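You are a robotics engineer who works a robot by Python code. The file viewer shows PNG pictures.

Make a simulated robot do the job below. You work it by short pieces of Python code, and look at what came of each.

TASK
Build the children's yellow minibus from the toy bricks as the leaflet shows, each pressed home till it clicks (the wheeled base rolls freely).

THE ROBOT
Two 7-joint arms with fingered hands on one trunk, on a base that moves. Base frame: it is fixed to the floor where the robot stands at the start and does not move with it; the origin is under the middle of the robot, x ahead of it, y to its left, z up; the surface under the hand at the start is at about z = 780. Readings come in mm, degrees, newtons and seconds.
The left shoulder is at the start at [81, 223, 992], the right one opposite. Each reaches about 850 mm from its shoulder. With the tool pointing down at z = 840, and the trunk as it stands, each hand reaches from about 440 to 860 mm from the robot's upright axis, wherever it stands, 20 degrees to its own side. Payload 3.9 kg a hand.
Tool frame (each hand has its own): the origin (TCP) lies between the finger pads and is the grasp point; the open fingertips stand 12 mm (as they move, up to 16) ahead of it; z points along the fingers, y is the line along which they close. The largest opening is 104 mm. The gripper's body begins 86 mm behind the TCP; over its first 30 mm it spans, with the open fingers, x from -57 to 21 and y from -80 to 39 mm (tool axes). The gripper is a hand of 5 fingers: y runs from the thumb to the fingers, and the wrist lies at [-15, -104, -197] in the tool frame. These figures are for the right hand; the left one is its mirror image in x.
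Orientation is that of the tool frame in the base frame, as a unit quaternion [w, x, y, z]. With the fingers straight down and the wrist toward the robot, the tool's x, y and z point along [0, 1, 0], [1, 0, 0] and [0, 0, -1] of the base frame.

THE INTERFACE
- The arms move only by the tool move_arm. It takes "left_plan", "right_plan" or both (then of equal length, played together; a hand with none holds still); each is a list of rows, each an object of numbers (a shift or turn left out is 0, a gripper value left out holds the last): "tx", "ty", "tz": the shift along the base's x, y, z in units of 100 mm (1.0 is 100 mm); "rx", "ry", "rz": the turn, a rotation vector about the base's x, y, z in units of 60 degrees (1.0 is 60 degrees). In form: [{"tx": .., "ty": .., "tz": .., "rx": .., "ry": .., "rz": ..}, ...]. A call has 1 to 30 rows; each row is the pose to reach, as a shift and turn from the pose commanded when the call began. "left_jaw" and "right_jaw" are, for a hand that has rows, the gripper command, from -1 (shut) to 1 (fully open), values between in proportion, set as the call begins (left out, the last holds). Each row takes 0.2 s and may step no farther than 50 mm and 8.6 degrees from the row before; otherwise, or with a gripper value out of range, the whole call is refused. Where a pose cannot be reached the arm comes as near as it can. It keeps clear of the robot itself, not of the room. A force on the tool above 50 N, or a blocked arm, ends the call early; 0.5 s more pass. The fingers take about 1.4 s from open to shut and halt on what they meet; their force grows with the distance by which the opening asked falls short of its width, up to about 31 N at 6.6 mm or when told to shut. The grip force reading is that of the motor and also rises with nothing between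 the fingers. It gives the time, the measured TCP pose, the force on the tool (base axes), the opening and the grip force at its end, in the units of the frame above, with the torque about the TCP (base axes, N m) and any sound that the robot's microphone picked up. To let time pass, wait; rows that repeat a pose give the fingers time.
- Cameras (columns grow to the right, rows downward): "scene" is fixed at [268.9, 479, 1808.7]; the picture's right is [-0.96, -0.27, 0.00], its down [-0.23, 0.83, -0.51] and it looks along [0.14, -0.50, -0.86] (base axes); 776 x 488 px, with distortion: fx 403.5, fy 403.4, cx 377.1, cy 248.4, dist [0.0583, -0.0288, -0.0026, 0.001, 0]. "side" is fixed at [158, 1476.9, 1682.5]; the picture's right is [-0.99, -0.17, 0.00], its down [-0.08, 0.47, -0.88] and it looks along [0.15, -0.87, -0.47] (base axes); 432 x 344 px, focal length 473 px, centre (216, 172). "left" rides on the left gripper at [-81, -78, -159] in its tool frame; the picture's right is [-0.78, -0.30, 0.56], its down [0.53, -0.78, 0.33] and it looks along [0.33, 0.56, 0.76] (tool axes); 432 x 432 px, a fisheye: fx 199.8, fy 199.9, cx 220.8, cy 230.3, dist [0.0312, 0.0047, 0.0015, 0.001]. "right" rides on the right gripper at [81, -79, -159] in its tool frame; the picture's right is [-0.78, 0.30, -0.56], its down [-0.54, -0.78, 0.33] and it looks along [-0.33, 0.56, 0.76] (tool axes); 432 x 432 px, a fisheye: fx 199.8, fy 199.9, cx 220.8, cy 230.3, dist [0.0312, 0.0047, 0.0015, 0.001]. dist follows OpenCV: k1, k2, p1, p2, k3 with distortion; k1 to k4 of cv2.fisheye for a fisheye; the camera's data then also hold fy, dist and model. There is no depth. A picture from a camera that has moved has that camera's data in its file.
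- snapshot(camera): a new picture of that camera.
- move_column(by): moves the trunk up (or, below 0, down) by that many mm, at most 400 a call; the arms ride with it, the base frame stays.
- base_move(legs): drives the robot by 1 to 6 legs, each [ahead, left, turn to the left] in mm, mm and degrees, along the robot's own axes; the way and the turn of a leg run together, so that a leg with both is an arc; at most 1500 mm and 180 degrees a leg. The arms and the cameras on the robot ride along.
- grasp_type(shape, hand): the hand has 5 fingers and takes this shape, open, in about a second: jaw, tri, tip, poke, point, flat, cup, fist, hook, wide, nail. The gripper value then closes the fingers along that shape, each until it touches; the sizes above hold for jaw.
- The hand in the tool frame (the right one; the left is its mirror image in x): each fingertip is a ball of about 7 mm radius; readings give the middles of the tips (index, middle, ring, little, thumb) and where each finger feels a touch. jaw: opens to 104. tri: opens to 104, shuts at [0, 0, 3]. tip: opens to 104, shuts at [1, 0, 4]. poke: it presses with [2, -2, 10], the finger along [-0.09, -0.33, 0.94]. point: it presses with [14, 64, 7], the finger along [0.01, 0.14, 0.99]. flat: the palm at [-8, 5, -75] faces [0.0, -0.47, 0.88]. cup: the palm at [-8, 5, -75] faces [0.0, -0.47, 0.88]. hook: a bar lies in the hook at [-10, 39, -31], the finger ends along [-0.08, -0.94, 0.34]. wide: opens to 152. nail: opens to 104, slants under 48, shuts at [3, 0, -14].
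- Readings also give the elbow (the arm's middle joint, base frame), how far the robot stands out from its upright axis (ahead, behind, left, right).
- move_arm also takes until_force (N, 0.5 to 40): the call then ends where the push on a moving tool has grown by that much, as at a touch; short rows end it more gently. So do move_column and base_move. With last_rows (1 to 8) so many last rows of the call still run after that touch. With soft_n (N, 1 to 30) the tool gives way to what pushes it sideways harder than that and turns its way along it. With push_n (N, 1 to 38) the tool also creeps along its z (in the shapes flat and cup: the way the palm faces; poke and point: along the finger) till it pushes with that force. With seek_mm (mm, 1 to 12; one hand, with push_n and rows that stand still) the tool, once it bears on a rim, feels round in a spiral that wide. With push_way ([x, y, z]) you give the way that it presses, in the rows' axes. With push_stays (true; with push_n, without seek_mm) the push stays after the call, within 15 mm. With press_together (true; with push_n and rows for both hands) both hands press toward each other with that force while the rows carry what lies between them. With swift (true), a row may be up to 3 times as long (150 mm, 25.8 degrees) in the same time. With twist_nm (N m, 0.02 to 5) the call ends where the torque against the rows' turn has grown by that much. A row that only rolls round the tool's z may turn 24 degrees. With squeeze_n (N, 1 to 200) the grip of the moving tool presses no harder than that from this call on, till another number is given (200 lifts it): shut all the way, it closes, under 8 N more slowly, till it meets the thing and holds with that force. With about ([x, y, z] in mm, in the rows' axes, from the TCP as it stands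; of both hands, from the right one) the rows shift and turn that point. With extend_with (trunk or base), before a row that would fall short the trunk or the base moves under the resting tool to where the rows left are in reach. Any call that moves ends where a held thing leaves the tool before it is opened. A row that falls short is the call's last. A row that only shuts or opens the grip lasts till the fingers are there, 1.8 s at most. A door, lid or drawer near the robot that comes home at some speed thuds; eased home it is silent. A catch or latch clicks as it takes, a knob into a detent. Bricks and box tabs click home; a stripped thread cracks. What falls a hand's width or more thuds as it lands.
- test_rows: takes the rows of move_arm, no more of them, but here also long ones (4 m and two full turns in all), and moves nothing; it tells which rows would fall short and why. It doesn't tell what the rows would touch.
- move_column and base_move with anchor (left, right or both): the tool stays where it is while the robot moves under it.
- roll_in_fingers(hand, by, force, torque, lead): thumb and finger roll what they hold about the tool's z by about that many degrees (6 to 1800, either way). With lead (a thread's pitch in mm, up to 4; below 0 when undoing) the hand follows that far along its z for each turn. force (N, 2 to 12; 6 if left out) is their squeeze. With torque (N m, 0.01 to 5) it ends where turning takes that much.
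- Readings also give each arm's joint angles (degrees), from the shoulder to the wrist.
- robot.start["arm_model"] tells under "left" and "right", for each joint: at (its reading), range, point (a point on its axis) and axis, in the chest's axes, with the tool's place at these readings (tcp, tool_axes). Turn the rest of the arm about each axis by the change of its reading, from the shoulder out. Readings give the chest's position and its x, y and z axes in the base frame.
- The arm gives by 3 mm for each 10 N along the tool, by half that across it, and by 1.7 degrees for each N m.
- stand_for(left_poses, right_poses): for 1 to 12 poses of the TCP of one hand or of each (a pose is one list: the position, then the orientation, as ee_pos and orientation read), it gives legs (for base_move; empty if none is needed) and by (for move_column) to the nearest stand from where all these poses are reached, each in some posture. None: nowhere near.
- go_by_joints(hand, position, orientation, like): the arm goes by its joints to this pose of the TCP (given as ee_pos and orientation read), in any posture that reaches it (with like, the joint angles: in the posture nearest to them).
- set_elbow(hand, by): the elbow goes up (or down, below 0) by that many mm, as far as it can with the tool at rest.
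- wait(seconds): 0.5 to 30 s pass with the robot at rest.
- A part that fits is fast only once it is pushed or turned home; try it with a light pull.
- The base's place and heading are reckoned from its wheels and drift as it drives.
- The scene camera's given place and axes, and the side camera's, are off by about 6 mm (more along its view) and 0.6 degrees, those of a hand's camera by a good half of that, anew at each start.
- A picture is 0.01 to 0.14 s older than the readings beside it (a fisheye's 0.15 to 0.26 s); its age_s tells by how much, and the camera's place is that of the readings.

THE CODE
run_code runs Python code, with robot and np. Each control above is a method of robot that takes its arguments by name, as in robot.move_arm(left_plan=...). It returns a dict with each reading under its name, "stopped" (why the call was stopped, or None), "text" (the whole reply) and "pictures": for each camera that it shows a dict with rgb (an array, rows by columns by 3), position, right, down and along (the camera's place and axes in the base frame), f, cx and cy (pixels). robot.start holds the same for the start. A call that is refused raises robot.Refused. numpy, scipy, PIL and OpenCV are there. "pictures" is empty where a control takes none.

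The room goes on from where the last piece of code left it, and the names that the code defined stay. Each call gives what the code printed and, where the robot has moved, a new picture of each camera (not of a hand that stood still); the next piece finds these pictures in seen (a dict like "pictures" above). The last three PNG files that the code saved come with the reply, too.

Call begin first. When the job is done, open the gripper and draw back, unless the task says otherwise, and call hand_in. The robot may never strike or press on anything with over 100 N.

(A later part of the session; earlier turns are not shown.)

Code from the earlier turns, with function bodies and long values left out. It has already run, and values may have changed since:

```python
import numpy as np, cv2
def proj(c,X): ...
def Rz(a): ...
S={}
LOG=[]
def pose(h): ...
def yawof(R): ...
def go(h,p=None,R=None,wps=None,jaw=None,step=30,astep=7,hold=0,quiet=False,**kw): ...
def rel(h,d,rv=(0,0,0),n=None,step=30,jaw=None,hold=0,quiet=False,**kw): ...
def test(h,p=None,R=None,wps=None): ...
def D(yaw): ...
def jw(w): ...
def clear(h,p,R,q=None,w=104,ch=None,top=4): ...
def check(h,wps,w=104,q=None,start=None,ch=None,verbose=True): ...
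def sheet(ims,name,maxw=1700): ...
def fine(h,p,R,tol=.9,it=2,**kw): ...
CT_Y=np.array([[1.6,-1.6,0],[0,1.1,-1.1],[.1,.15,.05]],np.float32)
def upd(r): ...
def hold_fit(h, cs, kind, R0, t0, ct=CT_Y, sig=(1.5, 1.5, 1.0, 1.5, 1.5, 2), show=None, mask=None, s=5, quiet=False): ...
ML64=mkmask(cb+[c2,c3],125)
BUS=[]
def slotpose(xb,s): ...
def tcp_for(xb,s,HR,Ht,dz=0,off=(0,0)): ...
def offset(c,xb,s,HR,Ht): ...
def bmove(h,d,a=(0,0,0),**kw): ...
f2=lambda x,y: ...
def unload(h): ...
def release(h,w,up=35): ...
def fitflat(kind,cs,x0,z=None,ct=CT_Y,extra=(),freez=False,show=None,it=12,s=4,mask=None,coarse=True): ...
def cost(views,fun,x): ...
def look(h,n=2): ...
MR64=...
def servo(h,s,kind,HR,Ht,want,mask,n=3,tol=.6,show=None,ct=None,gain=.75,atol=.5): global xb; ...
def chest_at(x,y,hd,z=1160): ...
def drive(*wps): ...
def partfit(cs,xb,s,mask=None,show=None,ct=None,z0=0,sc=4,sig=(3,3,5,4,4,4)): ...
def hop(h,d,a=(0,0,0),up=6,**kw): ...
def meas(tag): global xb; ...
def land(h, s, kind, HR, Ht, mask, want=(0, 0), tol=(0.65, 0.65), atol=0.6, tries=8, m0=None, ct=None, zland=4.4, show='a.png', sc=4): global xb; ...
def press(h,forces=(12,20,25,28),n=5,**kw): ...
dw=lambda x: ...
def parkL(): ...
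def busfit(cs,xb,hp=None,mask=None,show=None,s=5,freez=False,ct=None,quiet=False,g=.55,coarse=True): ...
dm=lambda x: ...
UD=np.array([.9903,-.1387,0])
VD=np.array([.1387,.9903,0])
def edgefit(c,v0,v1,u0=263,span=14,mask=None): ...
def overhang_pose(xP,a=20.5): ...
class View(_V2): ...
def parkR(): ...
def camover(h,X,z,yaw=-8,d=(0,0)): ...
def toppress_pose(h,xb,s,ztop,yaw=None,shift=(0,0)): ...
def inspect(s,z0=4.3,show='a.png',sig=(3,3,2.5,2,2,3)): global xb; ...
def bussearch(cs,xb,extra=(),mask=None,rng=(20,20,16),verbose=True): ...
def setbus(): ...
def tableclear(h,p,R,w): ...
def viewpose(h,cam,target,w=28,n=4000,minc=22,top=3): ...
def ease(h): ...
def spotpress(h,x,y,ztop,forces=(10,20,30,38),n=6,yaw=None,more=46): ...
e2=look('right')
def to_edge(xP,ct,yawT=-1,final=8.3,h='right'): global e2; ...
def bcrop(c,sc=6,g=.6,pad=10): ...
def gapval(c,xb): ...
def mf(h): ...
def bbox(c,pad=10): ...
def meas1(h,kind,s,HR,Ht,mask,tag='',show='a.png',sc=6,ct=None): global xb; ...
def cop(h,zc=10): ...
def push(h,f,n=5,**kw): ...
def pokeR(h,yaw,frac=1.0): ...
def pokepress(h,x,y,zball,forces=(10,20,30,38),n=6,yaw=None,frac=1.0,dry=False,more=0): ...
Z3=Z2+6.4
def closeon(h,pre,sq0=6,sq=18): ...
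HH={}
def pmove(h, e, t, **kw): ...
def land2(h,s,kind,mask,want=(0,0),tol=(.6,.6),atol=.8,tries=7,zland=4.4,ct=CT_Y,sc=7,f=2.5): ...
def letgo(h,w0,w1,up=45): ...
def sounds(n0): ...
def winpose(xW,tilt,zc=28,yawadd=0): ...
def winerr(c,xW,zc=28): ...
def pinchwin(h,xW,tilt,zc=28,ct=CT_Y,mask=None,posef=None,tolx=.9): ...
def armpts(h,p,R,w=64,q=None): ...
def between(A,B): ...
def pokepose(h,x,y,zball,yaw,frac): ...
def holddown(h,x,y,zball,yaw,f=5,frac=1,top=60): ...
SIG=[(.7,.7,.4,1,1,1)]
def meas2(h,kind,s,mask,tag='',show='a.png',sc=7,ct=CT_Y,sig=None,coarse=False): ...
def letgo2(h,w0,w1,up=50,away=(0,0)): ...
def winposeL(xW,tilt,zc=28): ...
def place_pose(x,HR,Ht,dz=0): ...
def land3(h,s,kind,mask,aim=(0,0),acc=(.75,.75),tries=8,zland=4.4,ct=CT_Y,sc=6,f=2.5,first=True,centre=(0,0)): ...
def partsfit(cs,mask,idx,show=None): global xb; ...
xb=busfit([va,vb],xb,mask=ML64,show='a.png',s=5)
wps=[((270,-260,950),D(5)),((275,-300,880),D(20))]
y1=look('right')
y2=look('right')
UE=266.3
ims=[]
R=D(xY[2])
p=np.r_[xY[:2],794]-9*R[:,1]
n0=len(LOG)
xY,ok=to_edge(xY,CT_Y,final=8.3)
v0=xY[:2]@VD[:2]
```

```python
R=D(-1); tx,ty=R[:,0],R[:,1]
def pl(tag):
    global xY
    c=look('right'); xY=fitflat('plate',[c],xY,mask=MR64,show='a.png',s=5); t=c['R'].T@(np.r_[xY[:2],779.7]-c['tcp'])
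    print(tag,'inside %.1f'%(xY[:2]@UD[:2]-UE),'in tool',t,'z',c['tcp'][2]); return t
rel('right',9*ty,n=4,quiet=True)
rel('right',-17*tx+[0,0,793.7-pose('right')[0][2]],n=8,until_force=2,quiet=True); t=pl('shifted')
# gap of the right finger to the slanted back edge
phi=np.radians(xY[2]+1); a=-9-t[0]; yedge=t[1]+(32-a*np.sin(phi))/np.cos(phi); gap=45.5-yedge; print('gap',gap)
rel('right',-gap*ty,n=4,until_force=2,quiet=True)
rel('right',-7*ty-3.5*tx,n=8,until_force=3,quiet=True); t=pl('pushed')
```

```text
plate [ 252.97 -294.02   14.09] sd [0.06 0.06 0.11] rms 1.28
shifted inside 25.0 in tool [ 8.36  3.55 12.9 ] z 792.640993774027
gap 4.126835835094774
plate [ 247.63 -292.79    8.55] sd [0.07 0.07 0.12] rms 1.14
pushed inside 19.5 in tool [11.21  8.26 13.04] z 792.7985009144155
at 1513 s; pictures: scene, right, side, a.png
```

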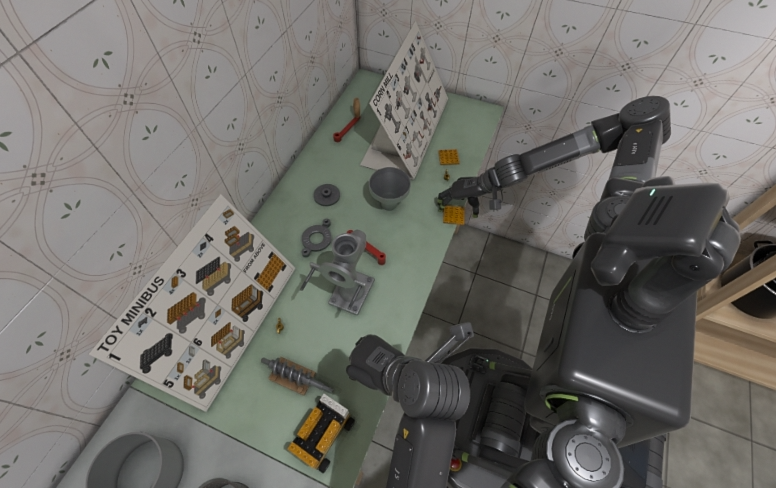

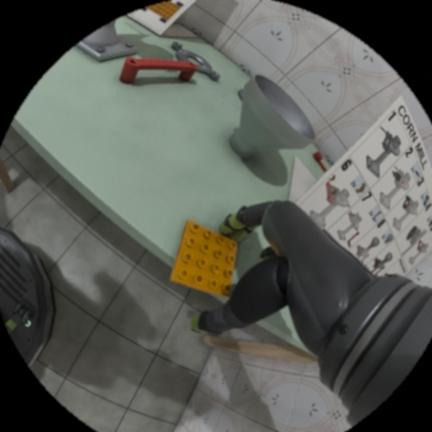

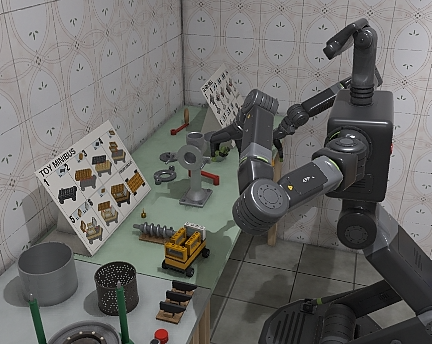

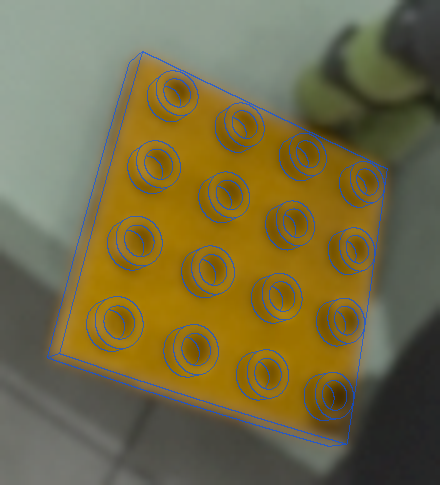

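```python
rel('right',-7*ty-2.5*tx,n=8,until_force=3,quiet=True); t=pl('pushed')
ins=xY[:2]@UD[:2]-UE
if ins>10:
    dd=(ins-8.8)*(1.2 if xY[2]>0.5 else 1.0)
    rel('right',-dd*ty+(-1.0 if xY[2]>2 else 0)*tx,n=6,until_force=3,quiet=True); t=pl('pushed')
```

```text
plate [ 241.29 -292.06    3.05] sd [0.05 0.05 0.1 ] rms 1.30
pushed inside 13.2 in tool [15.7  10.52 13.26] z 793.0409371707844
plate [ 239.03 -291.17   -0.1 ] sd [0.06 0.06 0.11] rms 1.07
pushed inside 10.8 in tool [17.79 12.07 13.58] z 793.3636980304759
at 1518 s; pictures: scene, right, side, a.png
```

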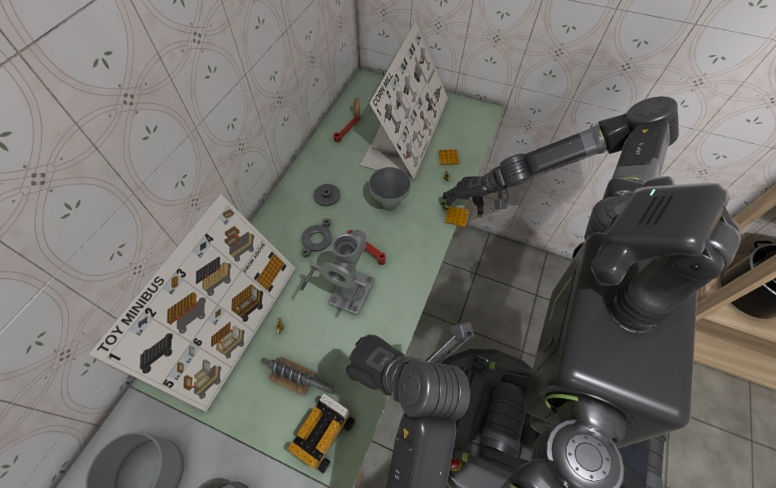

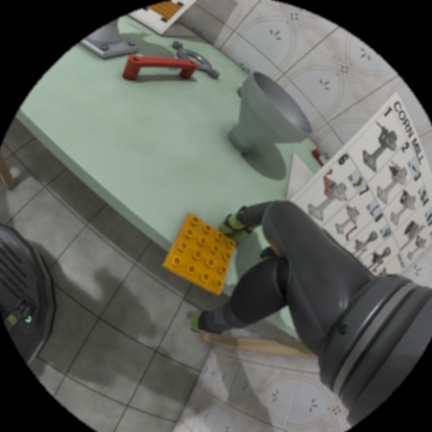

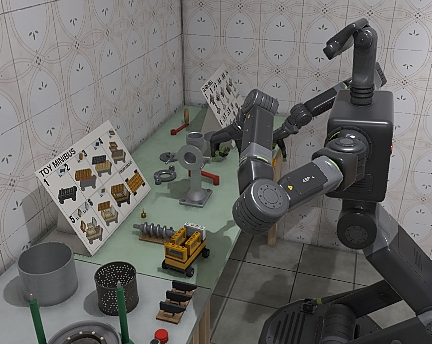

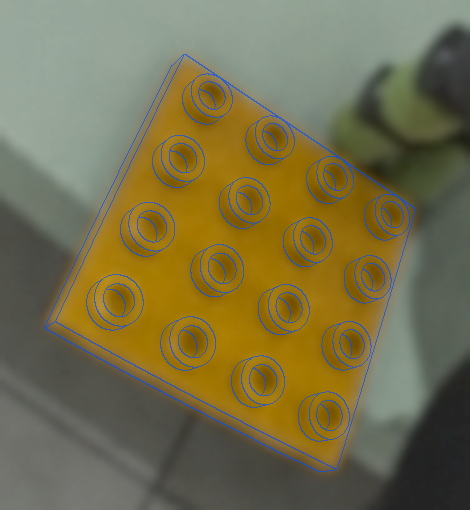

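```python
rel('right',-2.6*ty,n=5,until_force=3,quiet=True); t=pl('pushed')
rel('right',5*ty+[0,0,2],n=3,quiet=True); rel('right',(0,0,45),step=10,quiet=True)
p,R=overhang_pose(xY,21.5)
wps=[(p+[-15,0,860],D(45)),(p+[0,0,845],R)]
check('right',wps,w=76); t=test('right',wps=wps+[(p+[0,0,786],R)]); print(t[:100])
if 'every row' in t:
    go('right',*wps[0],jaw=jw(76),step=15,astep=7,quiet=True); e2=look('right')
    go('right',*wps[1],step=15,astep=7); e3=look('right')
    xY=fitflat('plate',[e3,e2],xY,mask=MR64,show='a.png',s=6); v0=xY[:2]@VD[:2]
    for c in(e2,e3):
        for a,b in((45,140),(-140,-45)):
            try: edgefit(c,v0+a,v0+b,u0=266,mask=MR64)
            except Exception as e: print('no edge')
    print('u',xY[:2]@UD[:2])
```

```text
plate [ 236.28 -290.9    -1.62] sd [0.06 0.05 0.1 ] rms 1.13
pushed inside 8.0 in tool [18.41 12.37 12.41] z 792.2091357775737
to [ 199.79 -290.29  860.  ] err 0 q [89, 102, -102, 116, 114, -48, -54] el [-155, -387, 1138] [('hopper', ('mid', 99)), ('nut2', ('lit', 120)), ('millleaf', ('mid', 165))]
to [ 214.79 -290.29  845.  ] err 0 q [89, 86, -103, 99, 126, -73, -95] el [-63, -402, 1130] [('nut2', ('thumb', 109)), ('hopper', ('lit', 110)), ('millleaf', ('thumb', 189))]
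every row is in reach
right fingertips at the last pose, as now bent (base frame): [[207.0, -239.0, 
R [ 215.4 -290.4  844.3] yaw 88.5 tilt 0.4 F [-0.1, 0.1, -0.4] T [0.03, 0.01, 0.06] w 76.6 gf 0.1 q [84, 86, -97, 100, 125, -73, -94] el [-63, -404, 1125] 
plate [ 236.75 -290.65   -1.76] sd [0.08 0.06 0.14] rms 1.55
edge u at v=-162: 264.43 slope -0.51 deg, n 24/24, camera u 125
edge u at v=-347: 254.21 slope -0.64 deg, n 16/24, camera u 125
edge u at v=-162: 265.16 slope -2.05 deg, n 6/24, camera u 179
edge u at v=-347: 263.67 slope -7.71 deg, n 19/24, camera u 179
u 274.7627498418234
at 1527 s; pictures: scene, right, side, a.png
```

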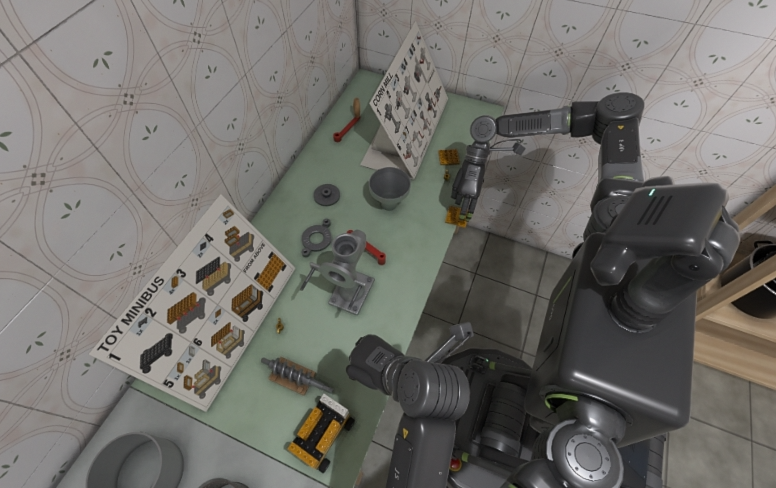

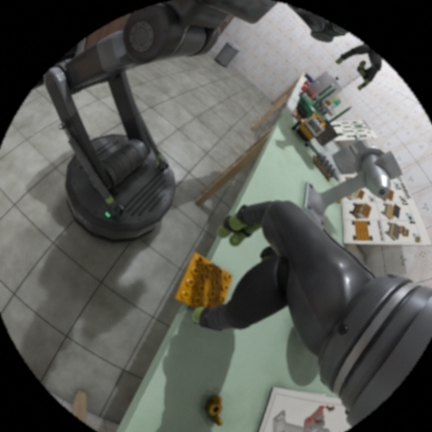

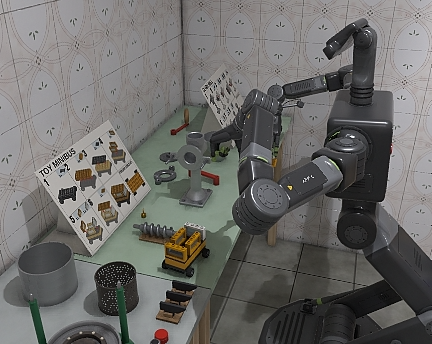

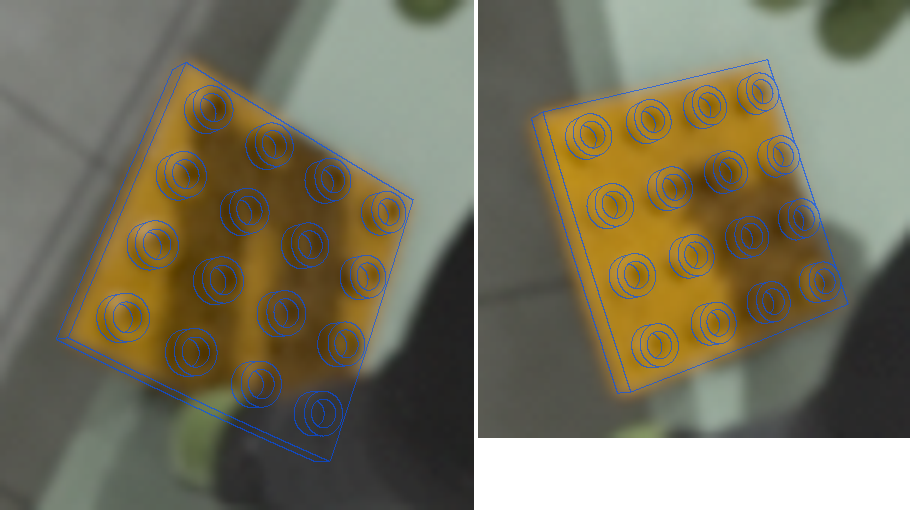

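```python
def edgegrip(xY,ct=CT_Y):
    p,R=overhang_pose(xY,21.5); p=p+R@np.array([0,1.3,0])
    go('right',p+[0,0,803],R,step=6,quiet=True,until_force=3); fine('right',p+[0,0,800],R,step=4,it=1,until_force=3)
    c=look('right'); xY=fitflat('plate',[c],xY,ct=ct,mask=MR64,coarse=False); p,R=overhang_pose(xY,21.5); p=p+R@np.array([0,1.3,0])
    r=go('right',np.r_[p[:2],786.6],R,step=1.5,until_force=2)
    if r['stopped']: return xY,None
    for i in range(4):
        c=look('right'); xY=fitflat('plate',[c],xY,ct=ct,mask=MR64,coarse=False,show='a.png',s=6); t=c['R'].T@(np.r_[xY[:2],779.7]-c['tcp']); print('in tool',t,xY[2]+90-yawof(c['R']))
        e=t-[-21.3,-1.3,6.5]
        if -1.1<e[0]<1.2 and abs(e[1])<2 and abs(e[2])<.8: return xY,(c,t)
        r=rel('right',c['R']@e*.9,n=3,until_force=2,quiet=True)
        if r['stopped']: break
    return xY,None
xY,g=edgegrip(xY)
if g:
    closeon('right',68,sq0=7,sq=12); R0=np.diag([1,-1,-1.]); t0=np.array([g[1][0],-1.5,g[1][2]])
    e6=look('right'); HR,Ht=hold_fit('right',[e6],'plate',R0,t0,mask=MR64,show='b.png',s=6)
```

```text
plate [ 236.99 -290.48   -1.02] sd [0.13 0.13 0.26] rms 1.23
R [ 215.7 -290.2  785.8] yaw 89.0 tilt 0.1 F [-0.4, -0.1, 0.3] T [0.03, 0.01, -0.04] w 76.6 gf 0.0 q [77, 83, -100, 96, 126, -66, -101] el [-44, -404, 1119] 
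plate [ 236.13 -290.41   -0.19] sd [0.14 0.18 0.31] rms 1.12
in tool [-20.41   0.48   6.04] 0.8255216480551439
R [ 215.7 -290.1  785.9] yaw 89.0 tilt 0.2 F [-0.05, 0.09, -0.08] T [-0.01, 0.01, -0.01] w 61.2 gf 7.0 q [77, 83, -100, 96, 126, -66, -101] el [-44, -404, 1119] touch [[9.0, 32.2, 4.3], [-8.9, 32.0, 4.0], None, None, [0.1, -32.3, 2.6]]
R [ 215.7 -290.   785.9] yaw 89.0 tilt 0.2 F [-0.42, -0.02, 0.01] T [0.03, -0.01, 0.02] w 57.3 gf 11.8 q [77, 83, -100, 96, 126, -66, -101] el [-44, -404, 1119] touch [[7.9, 30.9, 3.7], [-9.9, 30.5, 3.8], None, None, [0.3, -32.2, 2.4]]
[[7.9, 36.5, 4.6], [-8.5, 36.0, 4.1], [-24.8, -4.7, -65.2], [-37.6, -5.1, -71.0], [0.5, -38.3, 3.0]]
in hand t [-20.59  -1.25   5.44] up [  0.06   0.   -57.3 ] x axis angle -0.42 sd [0.46 0.41 0.67 0.73 0.98 0.45] rms 1.02
at 1537 s; pictures: scene, right, side, a.png, b.png
```

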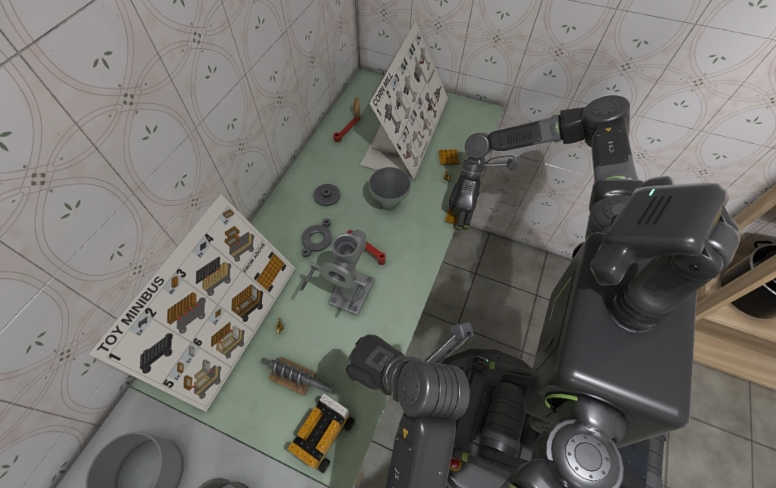

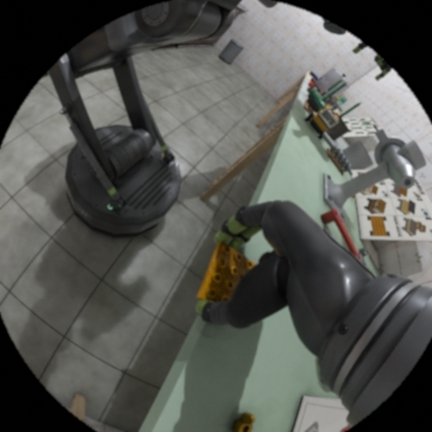

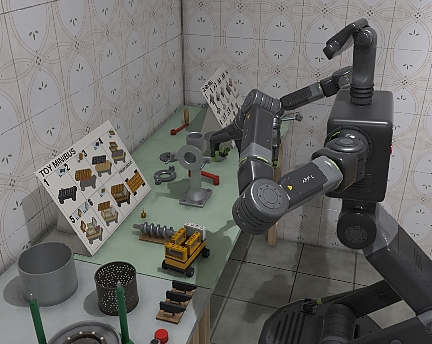

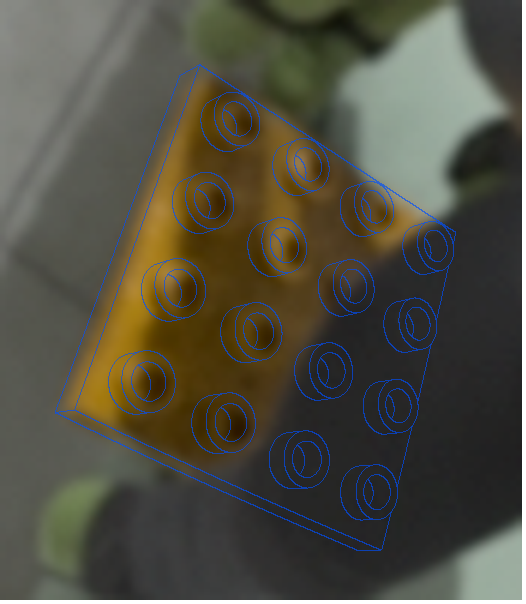

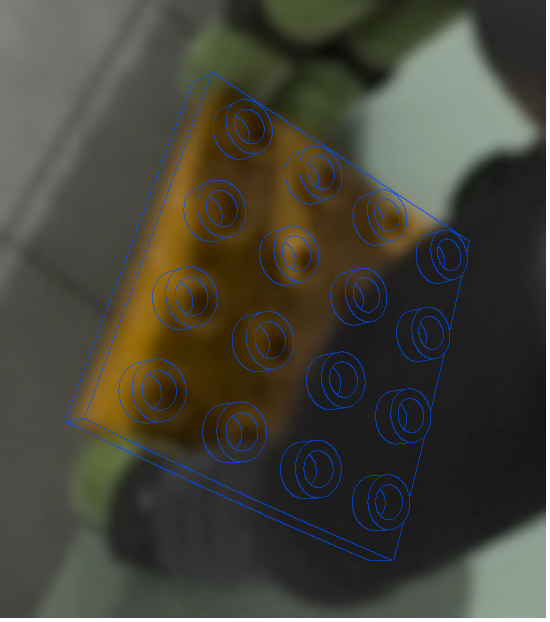

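```python
r=rel('right',(0,0,12),n=6); r=rel('right',(15,0,55),n=8)
e7=look('right'); HR,Ht=hold_fit('right',[e7],'plate',R0,np.array([-20.9,-1.4,6.0]),mask=MR64,sig=(1,1,.4,.7,.7,1))
go('right',wps=[((255,-270,900),D(55)),((280,-230,935),D(10))],step=15,astep=6)
e8=look('right')
r=drive((-54,385,-8))
e9=look('right'); HR,Ht=hold_fit('right',[e7,e8,e9],'plate',HR,Ht,mask=MR64,sig=(1,1,.4,.7,.7,1),show='a.png',s=6)
Z4=Z3+38.4; s=('plate',1,32,0,0,Z4)
pT,RT=tcp_for(xb,s,HR,Ht,dz=3)
wps=[((310,170,965),D(0)),((385,330,965),D(-12)),(pT+[0,0,55],RT),(pT+[0,0,25],RT),(pT,RT)]
print(test('right',wps=wps)[:300]); check('right',wps,w=64)
print(between(armpts('right',pT+[0,0,55],RT),armpts('left',*pose('left'))))
```

```text
R [ 216.4 -289.   799. ] yaw 89.0 tilt 0.1 F [0.5, -0.1, 0.3] T [0.02, 0.01, -0.04] w 57.3 gf 12.1 q [78, 84, -98, 97, 125, -67, -99] el [-49, -403, 1119] touch [[8.2, 31.4, 3.6], [-8.7, 30.6, 4.3], None, None, [-0.1, -31.3, 2.5]]
R [ 231.6 -289.8  853.9] yaw 89.0 tilt 0.2 F [-1.1, 0.3, -0.1] T [-0.01, 0.0, 0.03] w 57.3 gf 11.6 q [83, 84, -93, 98, 125, -75, -93] el [-51, -403, 1126] touch [[7.7, 30.5, 4.4], [-8.5, 30.2, 4.0], None, None, [-0.1, -32.1, 2.9]]
in hand t [-20.31  -0.9    6.13] up [ -0.22   0.44 -57.3 ] x axis angle -0.14 sd [0.3  0.28 0.35 0.46 0.6  0.33] rms 1.15
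R [ 278.7 -231.6  937.8] yaw 10.1 tilt 0.4 F [0.7, 1.1, -0.5] T [-0.01, 0.01, -0.03] w 57.1 gf 11.9 q [84, 92, -81, 131, 75, -55, 26] el [-93, -402, 1138] touch [[8.9, 31.0, 4.0], [-7.9, 30.5, 3.8], None, None, [-0.1, -32.5, 2.5]]
L [ 321.2  539.  1065.3] yaw -24.7 tilt 0.3 F [-1.0, 0.5, -0.2] T [-0.01, -0.03, 0.0] w 80.5 gf 0.1 q [90, 66, -53, 139, 84, -93, 55] el [196, 869, 1140] 
R [283.5   9.4 936.8] yaw 10.7 tilt 0.2 F [0.1, -0.4, 0.2] T [-0.02, -0.02, 0.01] w 57.1 gf 12.2 q [84, 92, -81, 131, 75, -55, 26] el [-85, -166, 1137] touch [[8.4, 30.7, 4.1], [-8.3, 30.6, 4.1], None, None, [-0.1, -31.8, 3.3]]
[-51.4, 386.6, -7.7]
in hand t [-23.04  -1.25   6.51] up [ -0.19  -0.23 -57.3 ] x axis angle 0.07 sd [0.15 0.14 0.23 0.23 0.34 0.15] rms 1.26
right hand would fall short: row 11, 12 (row 11: the arm would meet the other arm; short by 4.0 mm and 0.0 degrees; another posture of the arm reaches the last pose; with extend_with the robot looks for a place from which the rows are in reach)
right fingertips at the last pose, as now bent (base fr
to [310. 170. 965.] err 0 q [90, 57, -80, 139, 59, -85, 73] el [101, -128, 1129] [('mill', ('mid', 55)), ('bar', ('mid', 178)), ('bus', ('idx', 179))]
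to [385. 330. 965.] err 0 q [92, 18, -84, 114, 54, -101, 95] el [250, 37, 1132] [('mill', ('mid', 58)), ('bus', ('idx', 62)), ('auger', ('mid', 132))]
to [439.78 458.89 939.32] err 0 q [91, -7, -87, 83, 50, -97, 95] el [274, 177, 1124] [('bus', ('idx', 36)), ('other', ('idx', 101)), ('auger', ('mid', 130))]
to [439.78 458.89 909.32] err 0 q [89, -7, -90, 82, 48, -95, 96] el [273, 177, 1108] [('bus', ('idx', 7)), ('other', ('thumb', 84)), ('auger', ('mid', 138))]
to [439.78 458.89 884.32] err 0 q [86, -7, -92, 82, 46, -93, 97] el [271, 178, 1095] [('bus', ('thumb', -7)), ('other', ('thumb', 71)), ('auger', ('mid', 126))]
(-22, np.int64(8), np.int64(3))
at 1548 s; pictures: scene, right, left, side, a.png
```

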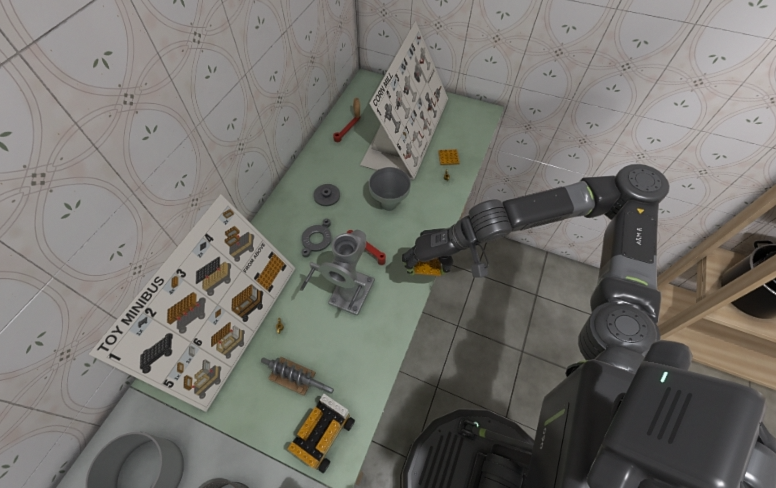

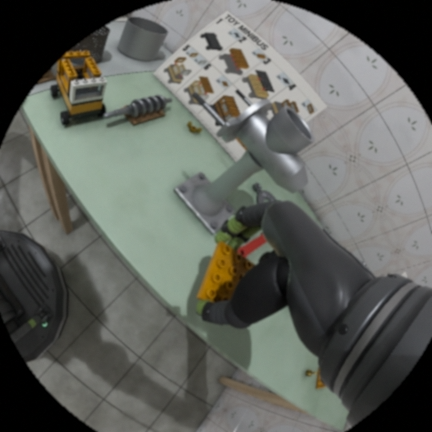

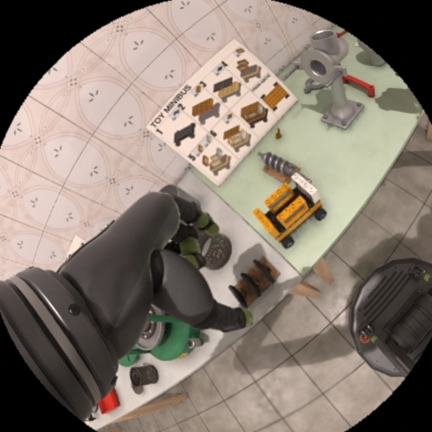

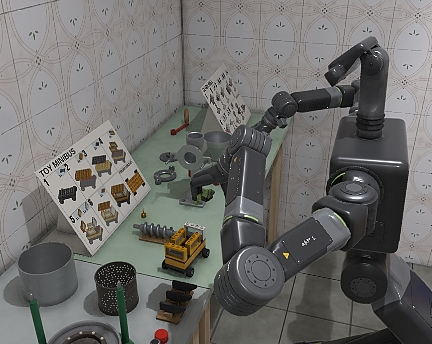

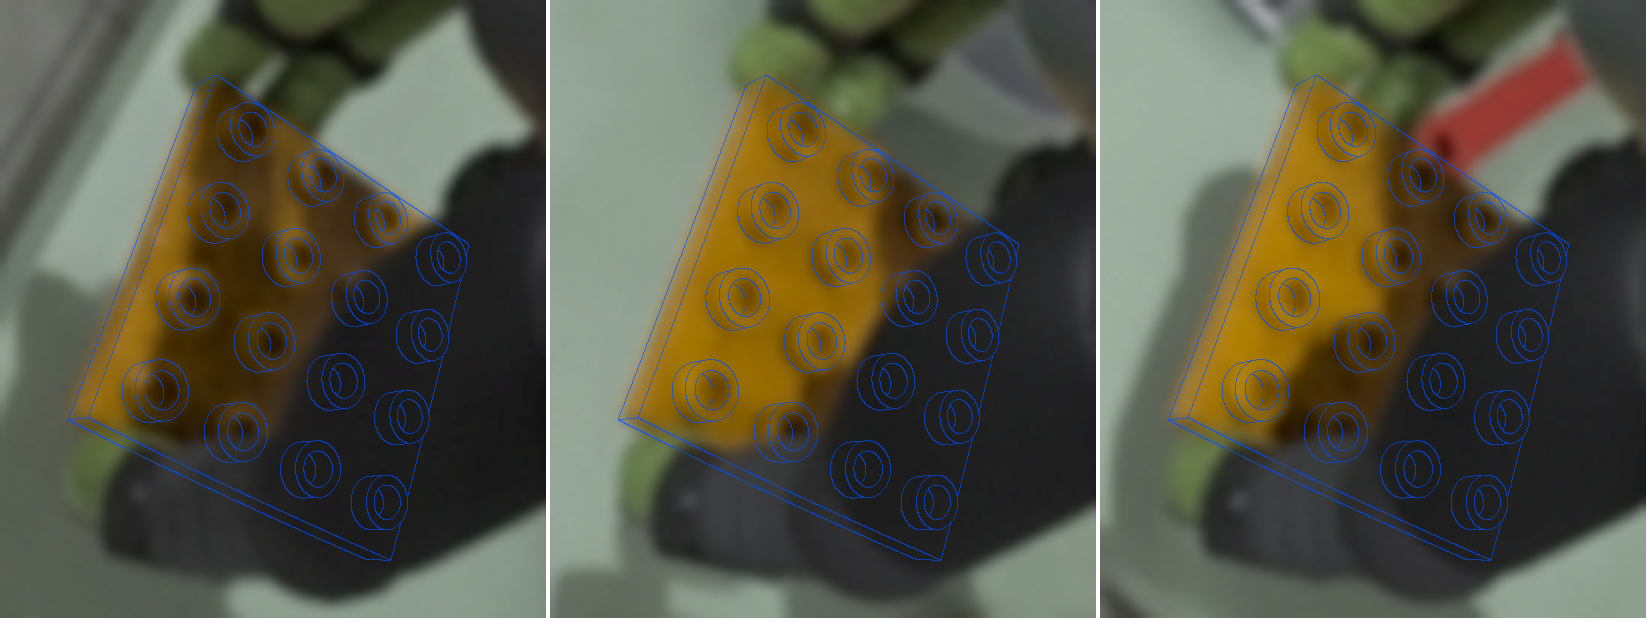

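```python
HR=np.diag([1,-1,-1.]); Ht=np.array([-22.3,-1.25,6.3]); HH['right']=(HR,Ht)
go('left',(305,715,1050),D(-30),step=25)
t=test('right',wps=wps); print(t[:100])
if 'every row' in t:
    go('right',wps=[((300,170,965),D(0)),((385,330,965),D(-12))],step=20,astep=6); f1_=look('right')
    xb=bussearch([f1_],xb,mask=MR64,rng=(12,12,4)); xb=busfit([f1_],xb,hp=('plate',HR,Ht),mask=MR64)
    pT,RT=tcp_for(xb,s,HR,Ht,dz=22)
    go('right',wps=[(pT+[0,0,30],RT),(pT,RT)],step=12,astep=5); f2_=look('right')
    xb=busfit([f1_,f2_],xb,hp=('plate',HR,Ht),mask=MR64,show='a.png'); offset(f2_,xb,s,HR,Ht)
```

```text
L [ 305.6  716.7 1049.6] yaw -30.0 tilt 0.1 F [-0.1, 0.0, -0.1] T [0.0, 0.02, 0.01] w 80.5 gf 0.1 q [83, 108, -57, 130, 105, -68, 4] el [-27, 927, 1161] 
every row is in reach
right fingertips at the last pose, as now bent (base frame): [[478.0, 456.0, 8
R [384.4 328.2 968.8] yaw -11.9 tilt 0.5 F [-0.3, -0.4, 0.2] T [-0.03, -0.02, 0.0] w 58.2 gf 11.7 q [92, 18, -83, 115, 54, -102, 94] el [254, 36, 1130] touch [[8.7, 30.3, 4.0], [-9.3, 31.4, 3.9], None, None, [0.3, -32.6, 3.1]]
search [424.51 405.97  73.96]
bus [424.24 406.35  74.16] sd [0.04 0.03 0.04] rms 2.52
R [442.4 460.3 900.7] yaw -15.5 tilt 0.2 F [-0.5, 0.5, -0.4] T [0.02, 0.01, -0.01] w 58.2 gf 12.2 q [88, -7, -91, 83, 48, -94, 97] el [275, 172, 1105] touch [[8.1, 30.7, 4.1], [-8.7, 30.8, 4.3], None, None, [0.8, -31.8, 3.3]]
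bus [424.26 406.58  74.11] sd [0.03 0.03 0.04] rms 2.18
offset along,across,up [ 1.75 -1.96 18.74] turn [ 0.01 -0.2   0.33]
at 1560 s; pictures: scene, right, left, side, a.png
```

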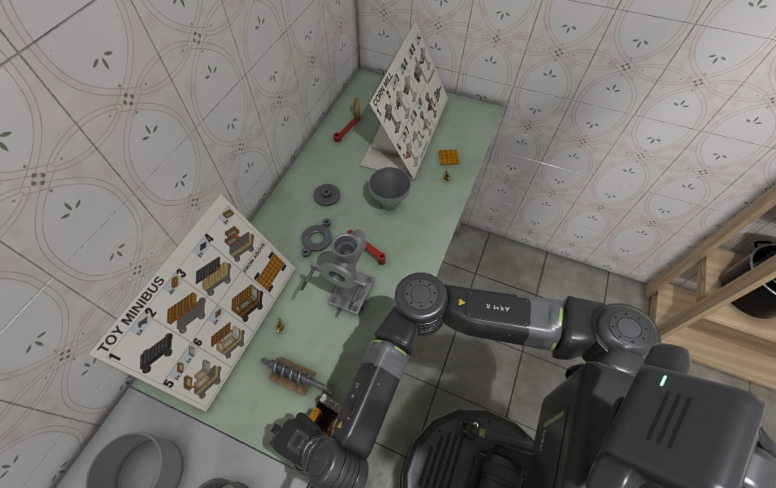

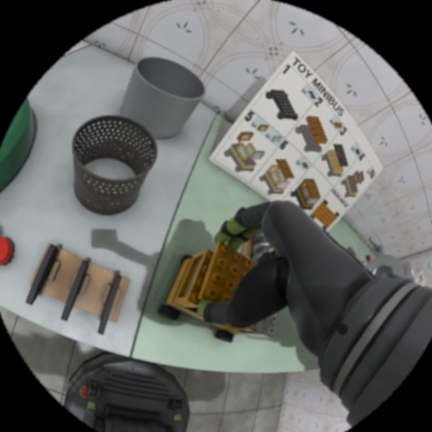

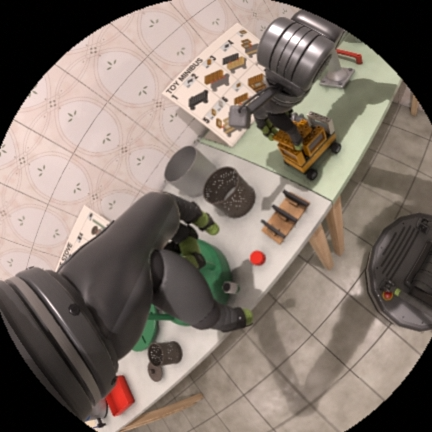

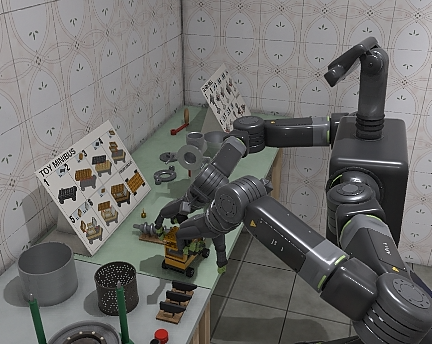

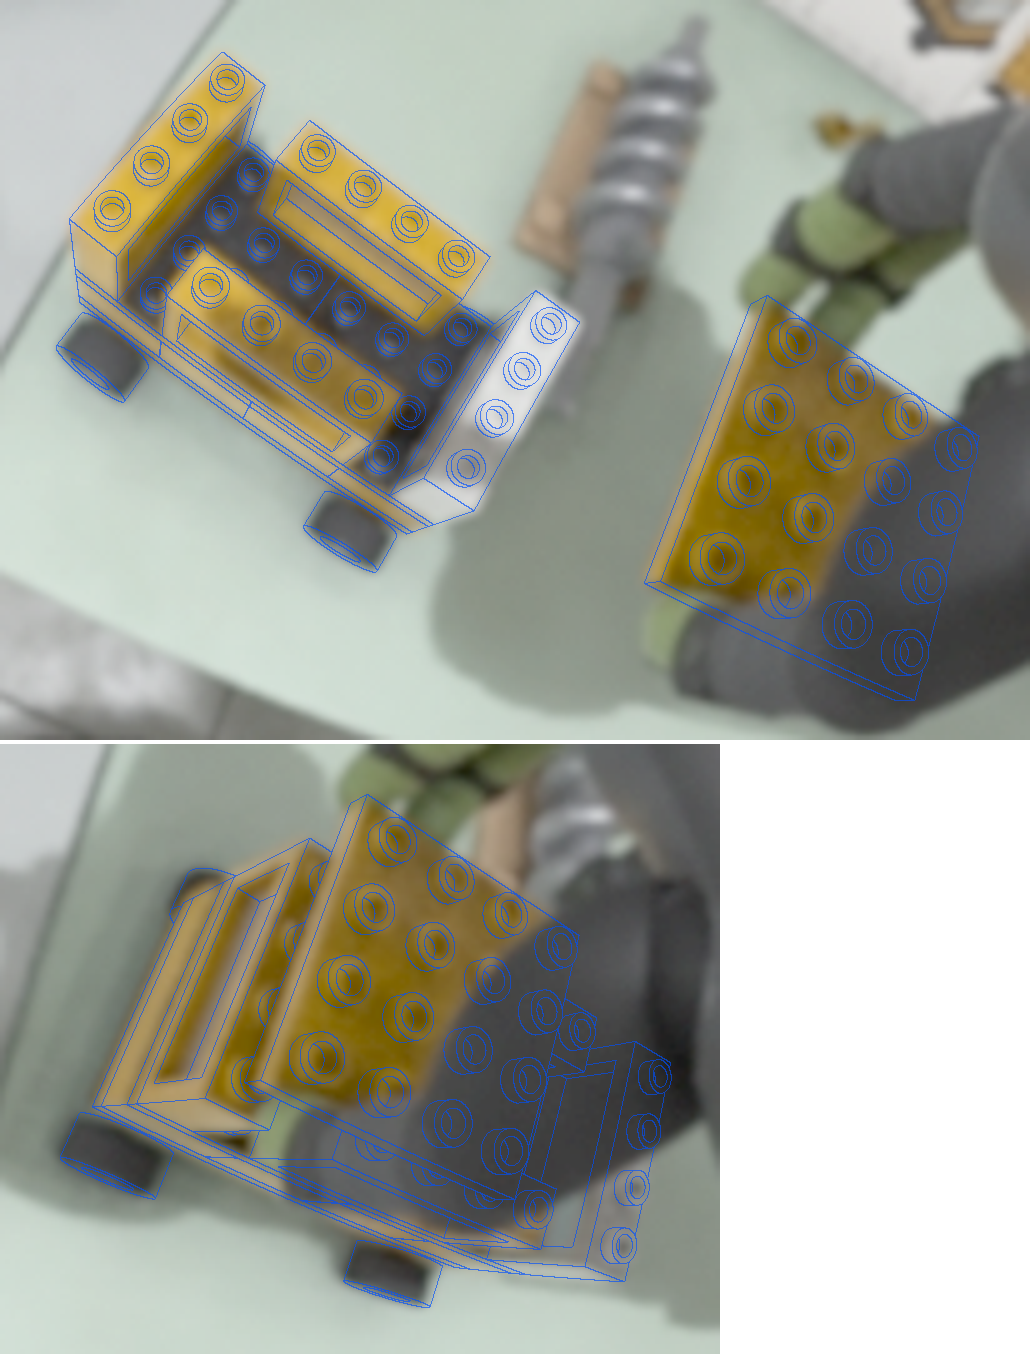

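```python
SIG[0]=(.02,.02,.02,.03,.03,.03)
c,d,a=meas2('right','plate',s,MR64,'now')
e=np.array([0,0,9])-d; bmove('right',pmove('right',e,-a*[0,0,1]),-a*[0,0,1],n=5,until_force=3,quiet=True)
ok=land3('right',s,'plate',MR64,first=False,acc=(.6,.6),sc=7,f=2); print(ok)
```

```text
now Ht [-22.31  -1.25   6.29] rms 1.40 1.80 bus [424.12 407.65  74.12] offset along,across,up [ 0.67 -2.52 18.8 ] turn [ 0.01 -0.21  0.31]
  hover Ht [-22.35  -1.25   6.28] rms 1.37 1.75 bus [422.83 407.17  74.05] offset along,across,up [0.29 0.01 7.63] turn [ 0.06 -0.18 -0.17]
landed F2.0 Ht [-22.36  -1.25   6.27] rms 1.29 1.69 bus [423.07 408.36  74.3 ] offset along,across,up [ 0.21 -0.34  3.18] turn [-0.04 -0.19 -0.27]
True
at 1564 s; pictures: scene, right, side, a.png
```

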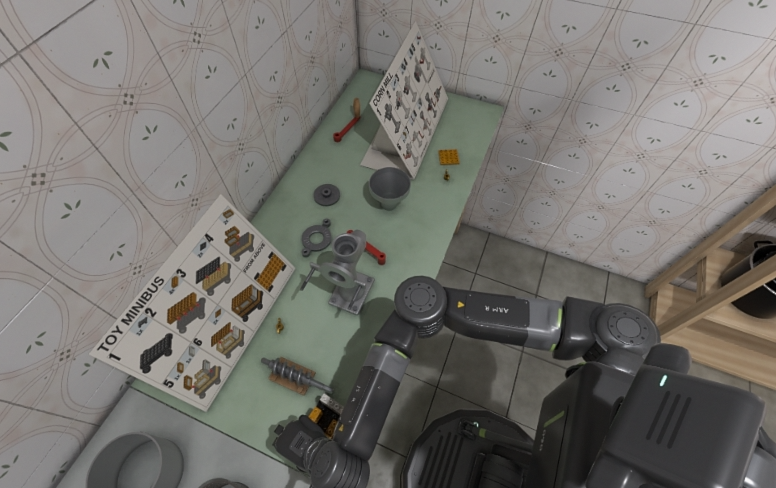

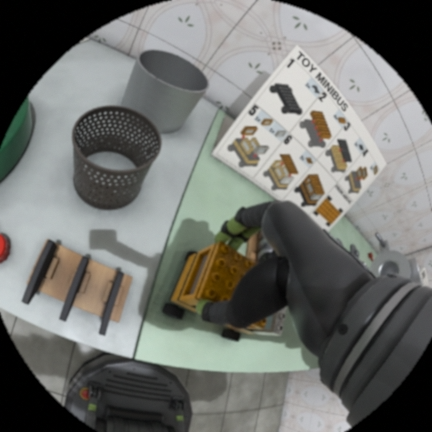

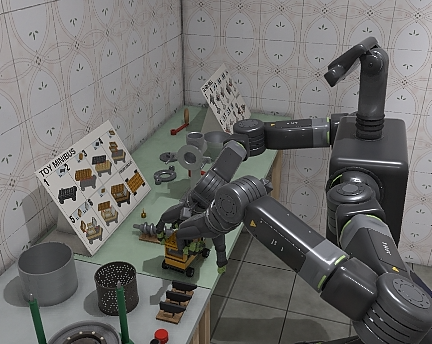

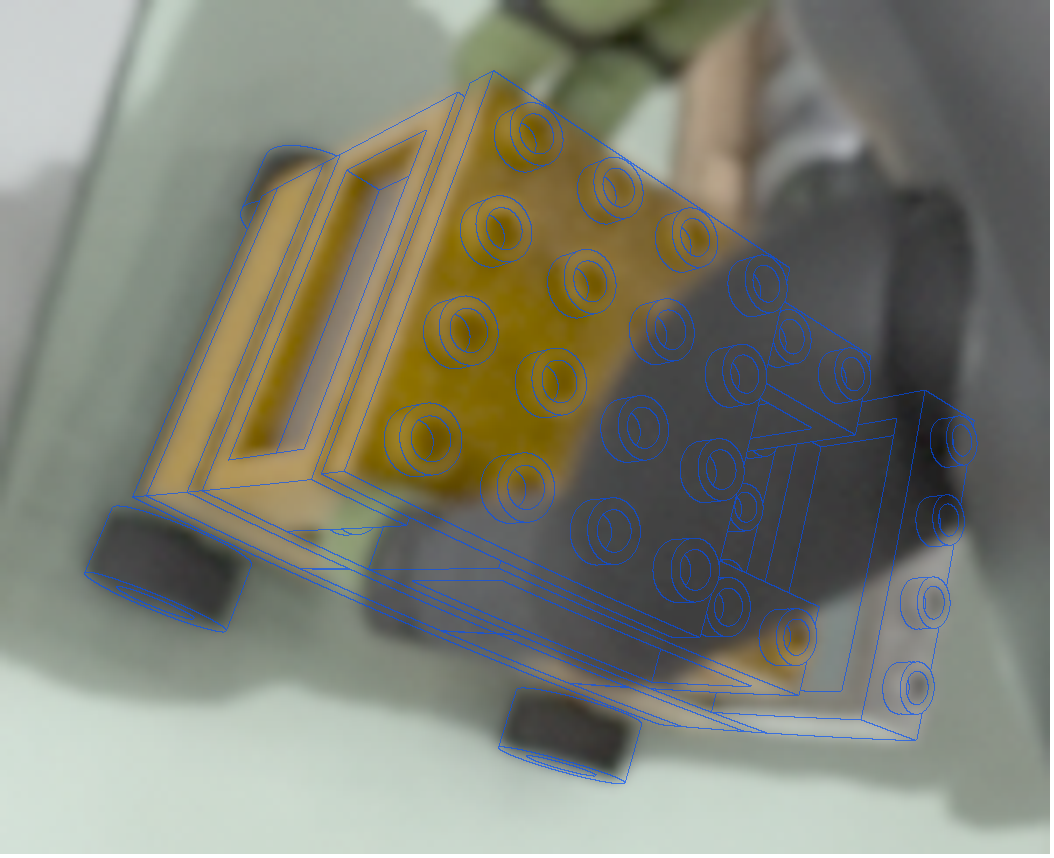

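```python
def soft_release(h,w=76,up=40):
    rel(h,(0,0,0),n=2,jaw=-1,squeeze_n=4,quiet=True)
    for ww in(65,70,w): rel(h,(0,0,0),n=2,jaw=jw(ww),quiet=True)
    print(S.get(h+'_touch'),S[h+'_force']); rel(h,(0,0,up),step=6,quiet=True,until_force=3)
soft_release('right',78,45)
go('right',wps=[((395,370,975),D(-10)),((310,230,990),D(5)),((270,60,1020),D(5))],step=28,quiet=True)
go('left',wps=[((375,645,1010),D(-20)),((450,540,965),D(-15))],step=22)
def inspect2(s,z0=4.3,sig=(3,3,.4,.4,.4,3),show='a.png'):
    global xb
    tw=slotpose(xb,s)[1]; zz=tw[2]+42
    go('left',np.r_[tw[:2],zz]+Rz(xb[2])@[30,5,0],D(-16),step=15,astep=6,quiet=True); va=look('left')
    go('left',*camover('left',tw,zz+8,yaw=-16,d=(-35,10)),step=15,astep=6,quiet=True); vb=look('left')
    BUS.append(tuple(s[:5])+(s[5]+z0,))
    try: xb=busfit([va,vb],xb,mask=ML64,quiet=True)
    finally: BUS.pop()
    x=partfit([va,vb],xb,s,mask=ML64,show=show,z0=z0,sig=sig,sc=5); xb=x[:3]
    for c in(va,vb): partfit([c],xb,s,mask=ML64,z0=z0,sig=(3,3,.2,.3,.3,3))
    return x,[va,vb]
x,vs=inspect2(s)
```

```text
None [0.3, 0.0, -0.1]
L [445.6 537.6 966.5] yaw -15.1 tilt 0.2 F [-0.5, -0.3, -0.3] T [-0.01, 0.01, -0.03] w 80.5 gf 0.1 q [75, 59, -62, 122, 58, -82, 52] el [225, 844, 1086] 
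bus [423.18 408.79  74.22] part offset [0.16 0.01 4.18] turn [-0.49  0.25  0.2 ] sd [0.02 0.03 0.05 0.08 0.09 0.03] rms 3.09
bus [423.27 408.64  74.23] part offset [ 0.16 -0.13  3.96] turn [-0.9   0.26  0.33] sd [0.04 0.05 0.1  0.11 0.12 0.06] rms 2.96
bus [423.09 408.86  74.19] part offset [0.21 0.07 4.62] turn [-0.19 -0.03  0.24] sd [0.03 0.03 0.07 0.1  0.12 0.04] rms 3.19
at 1582 s; pictures: scene, right, left, side, a.png
```

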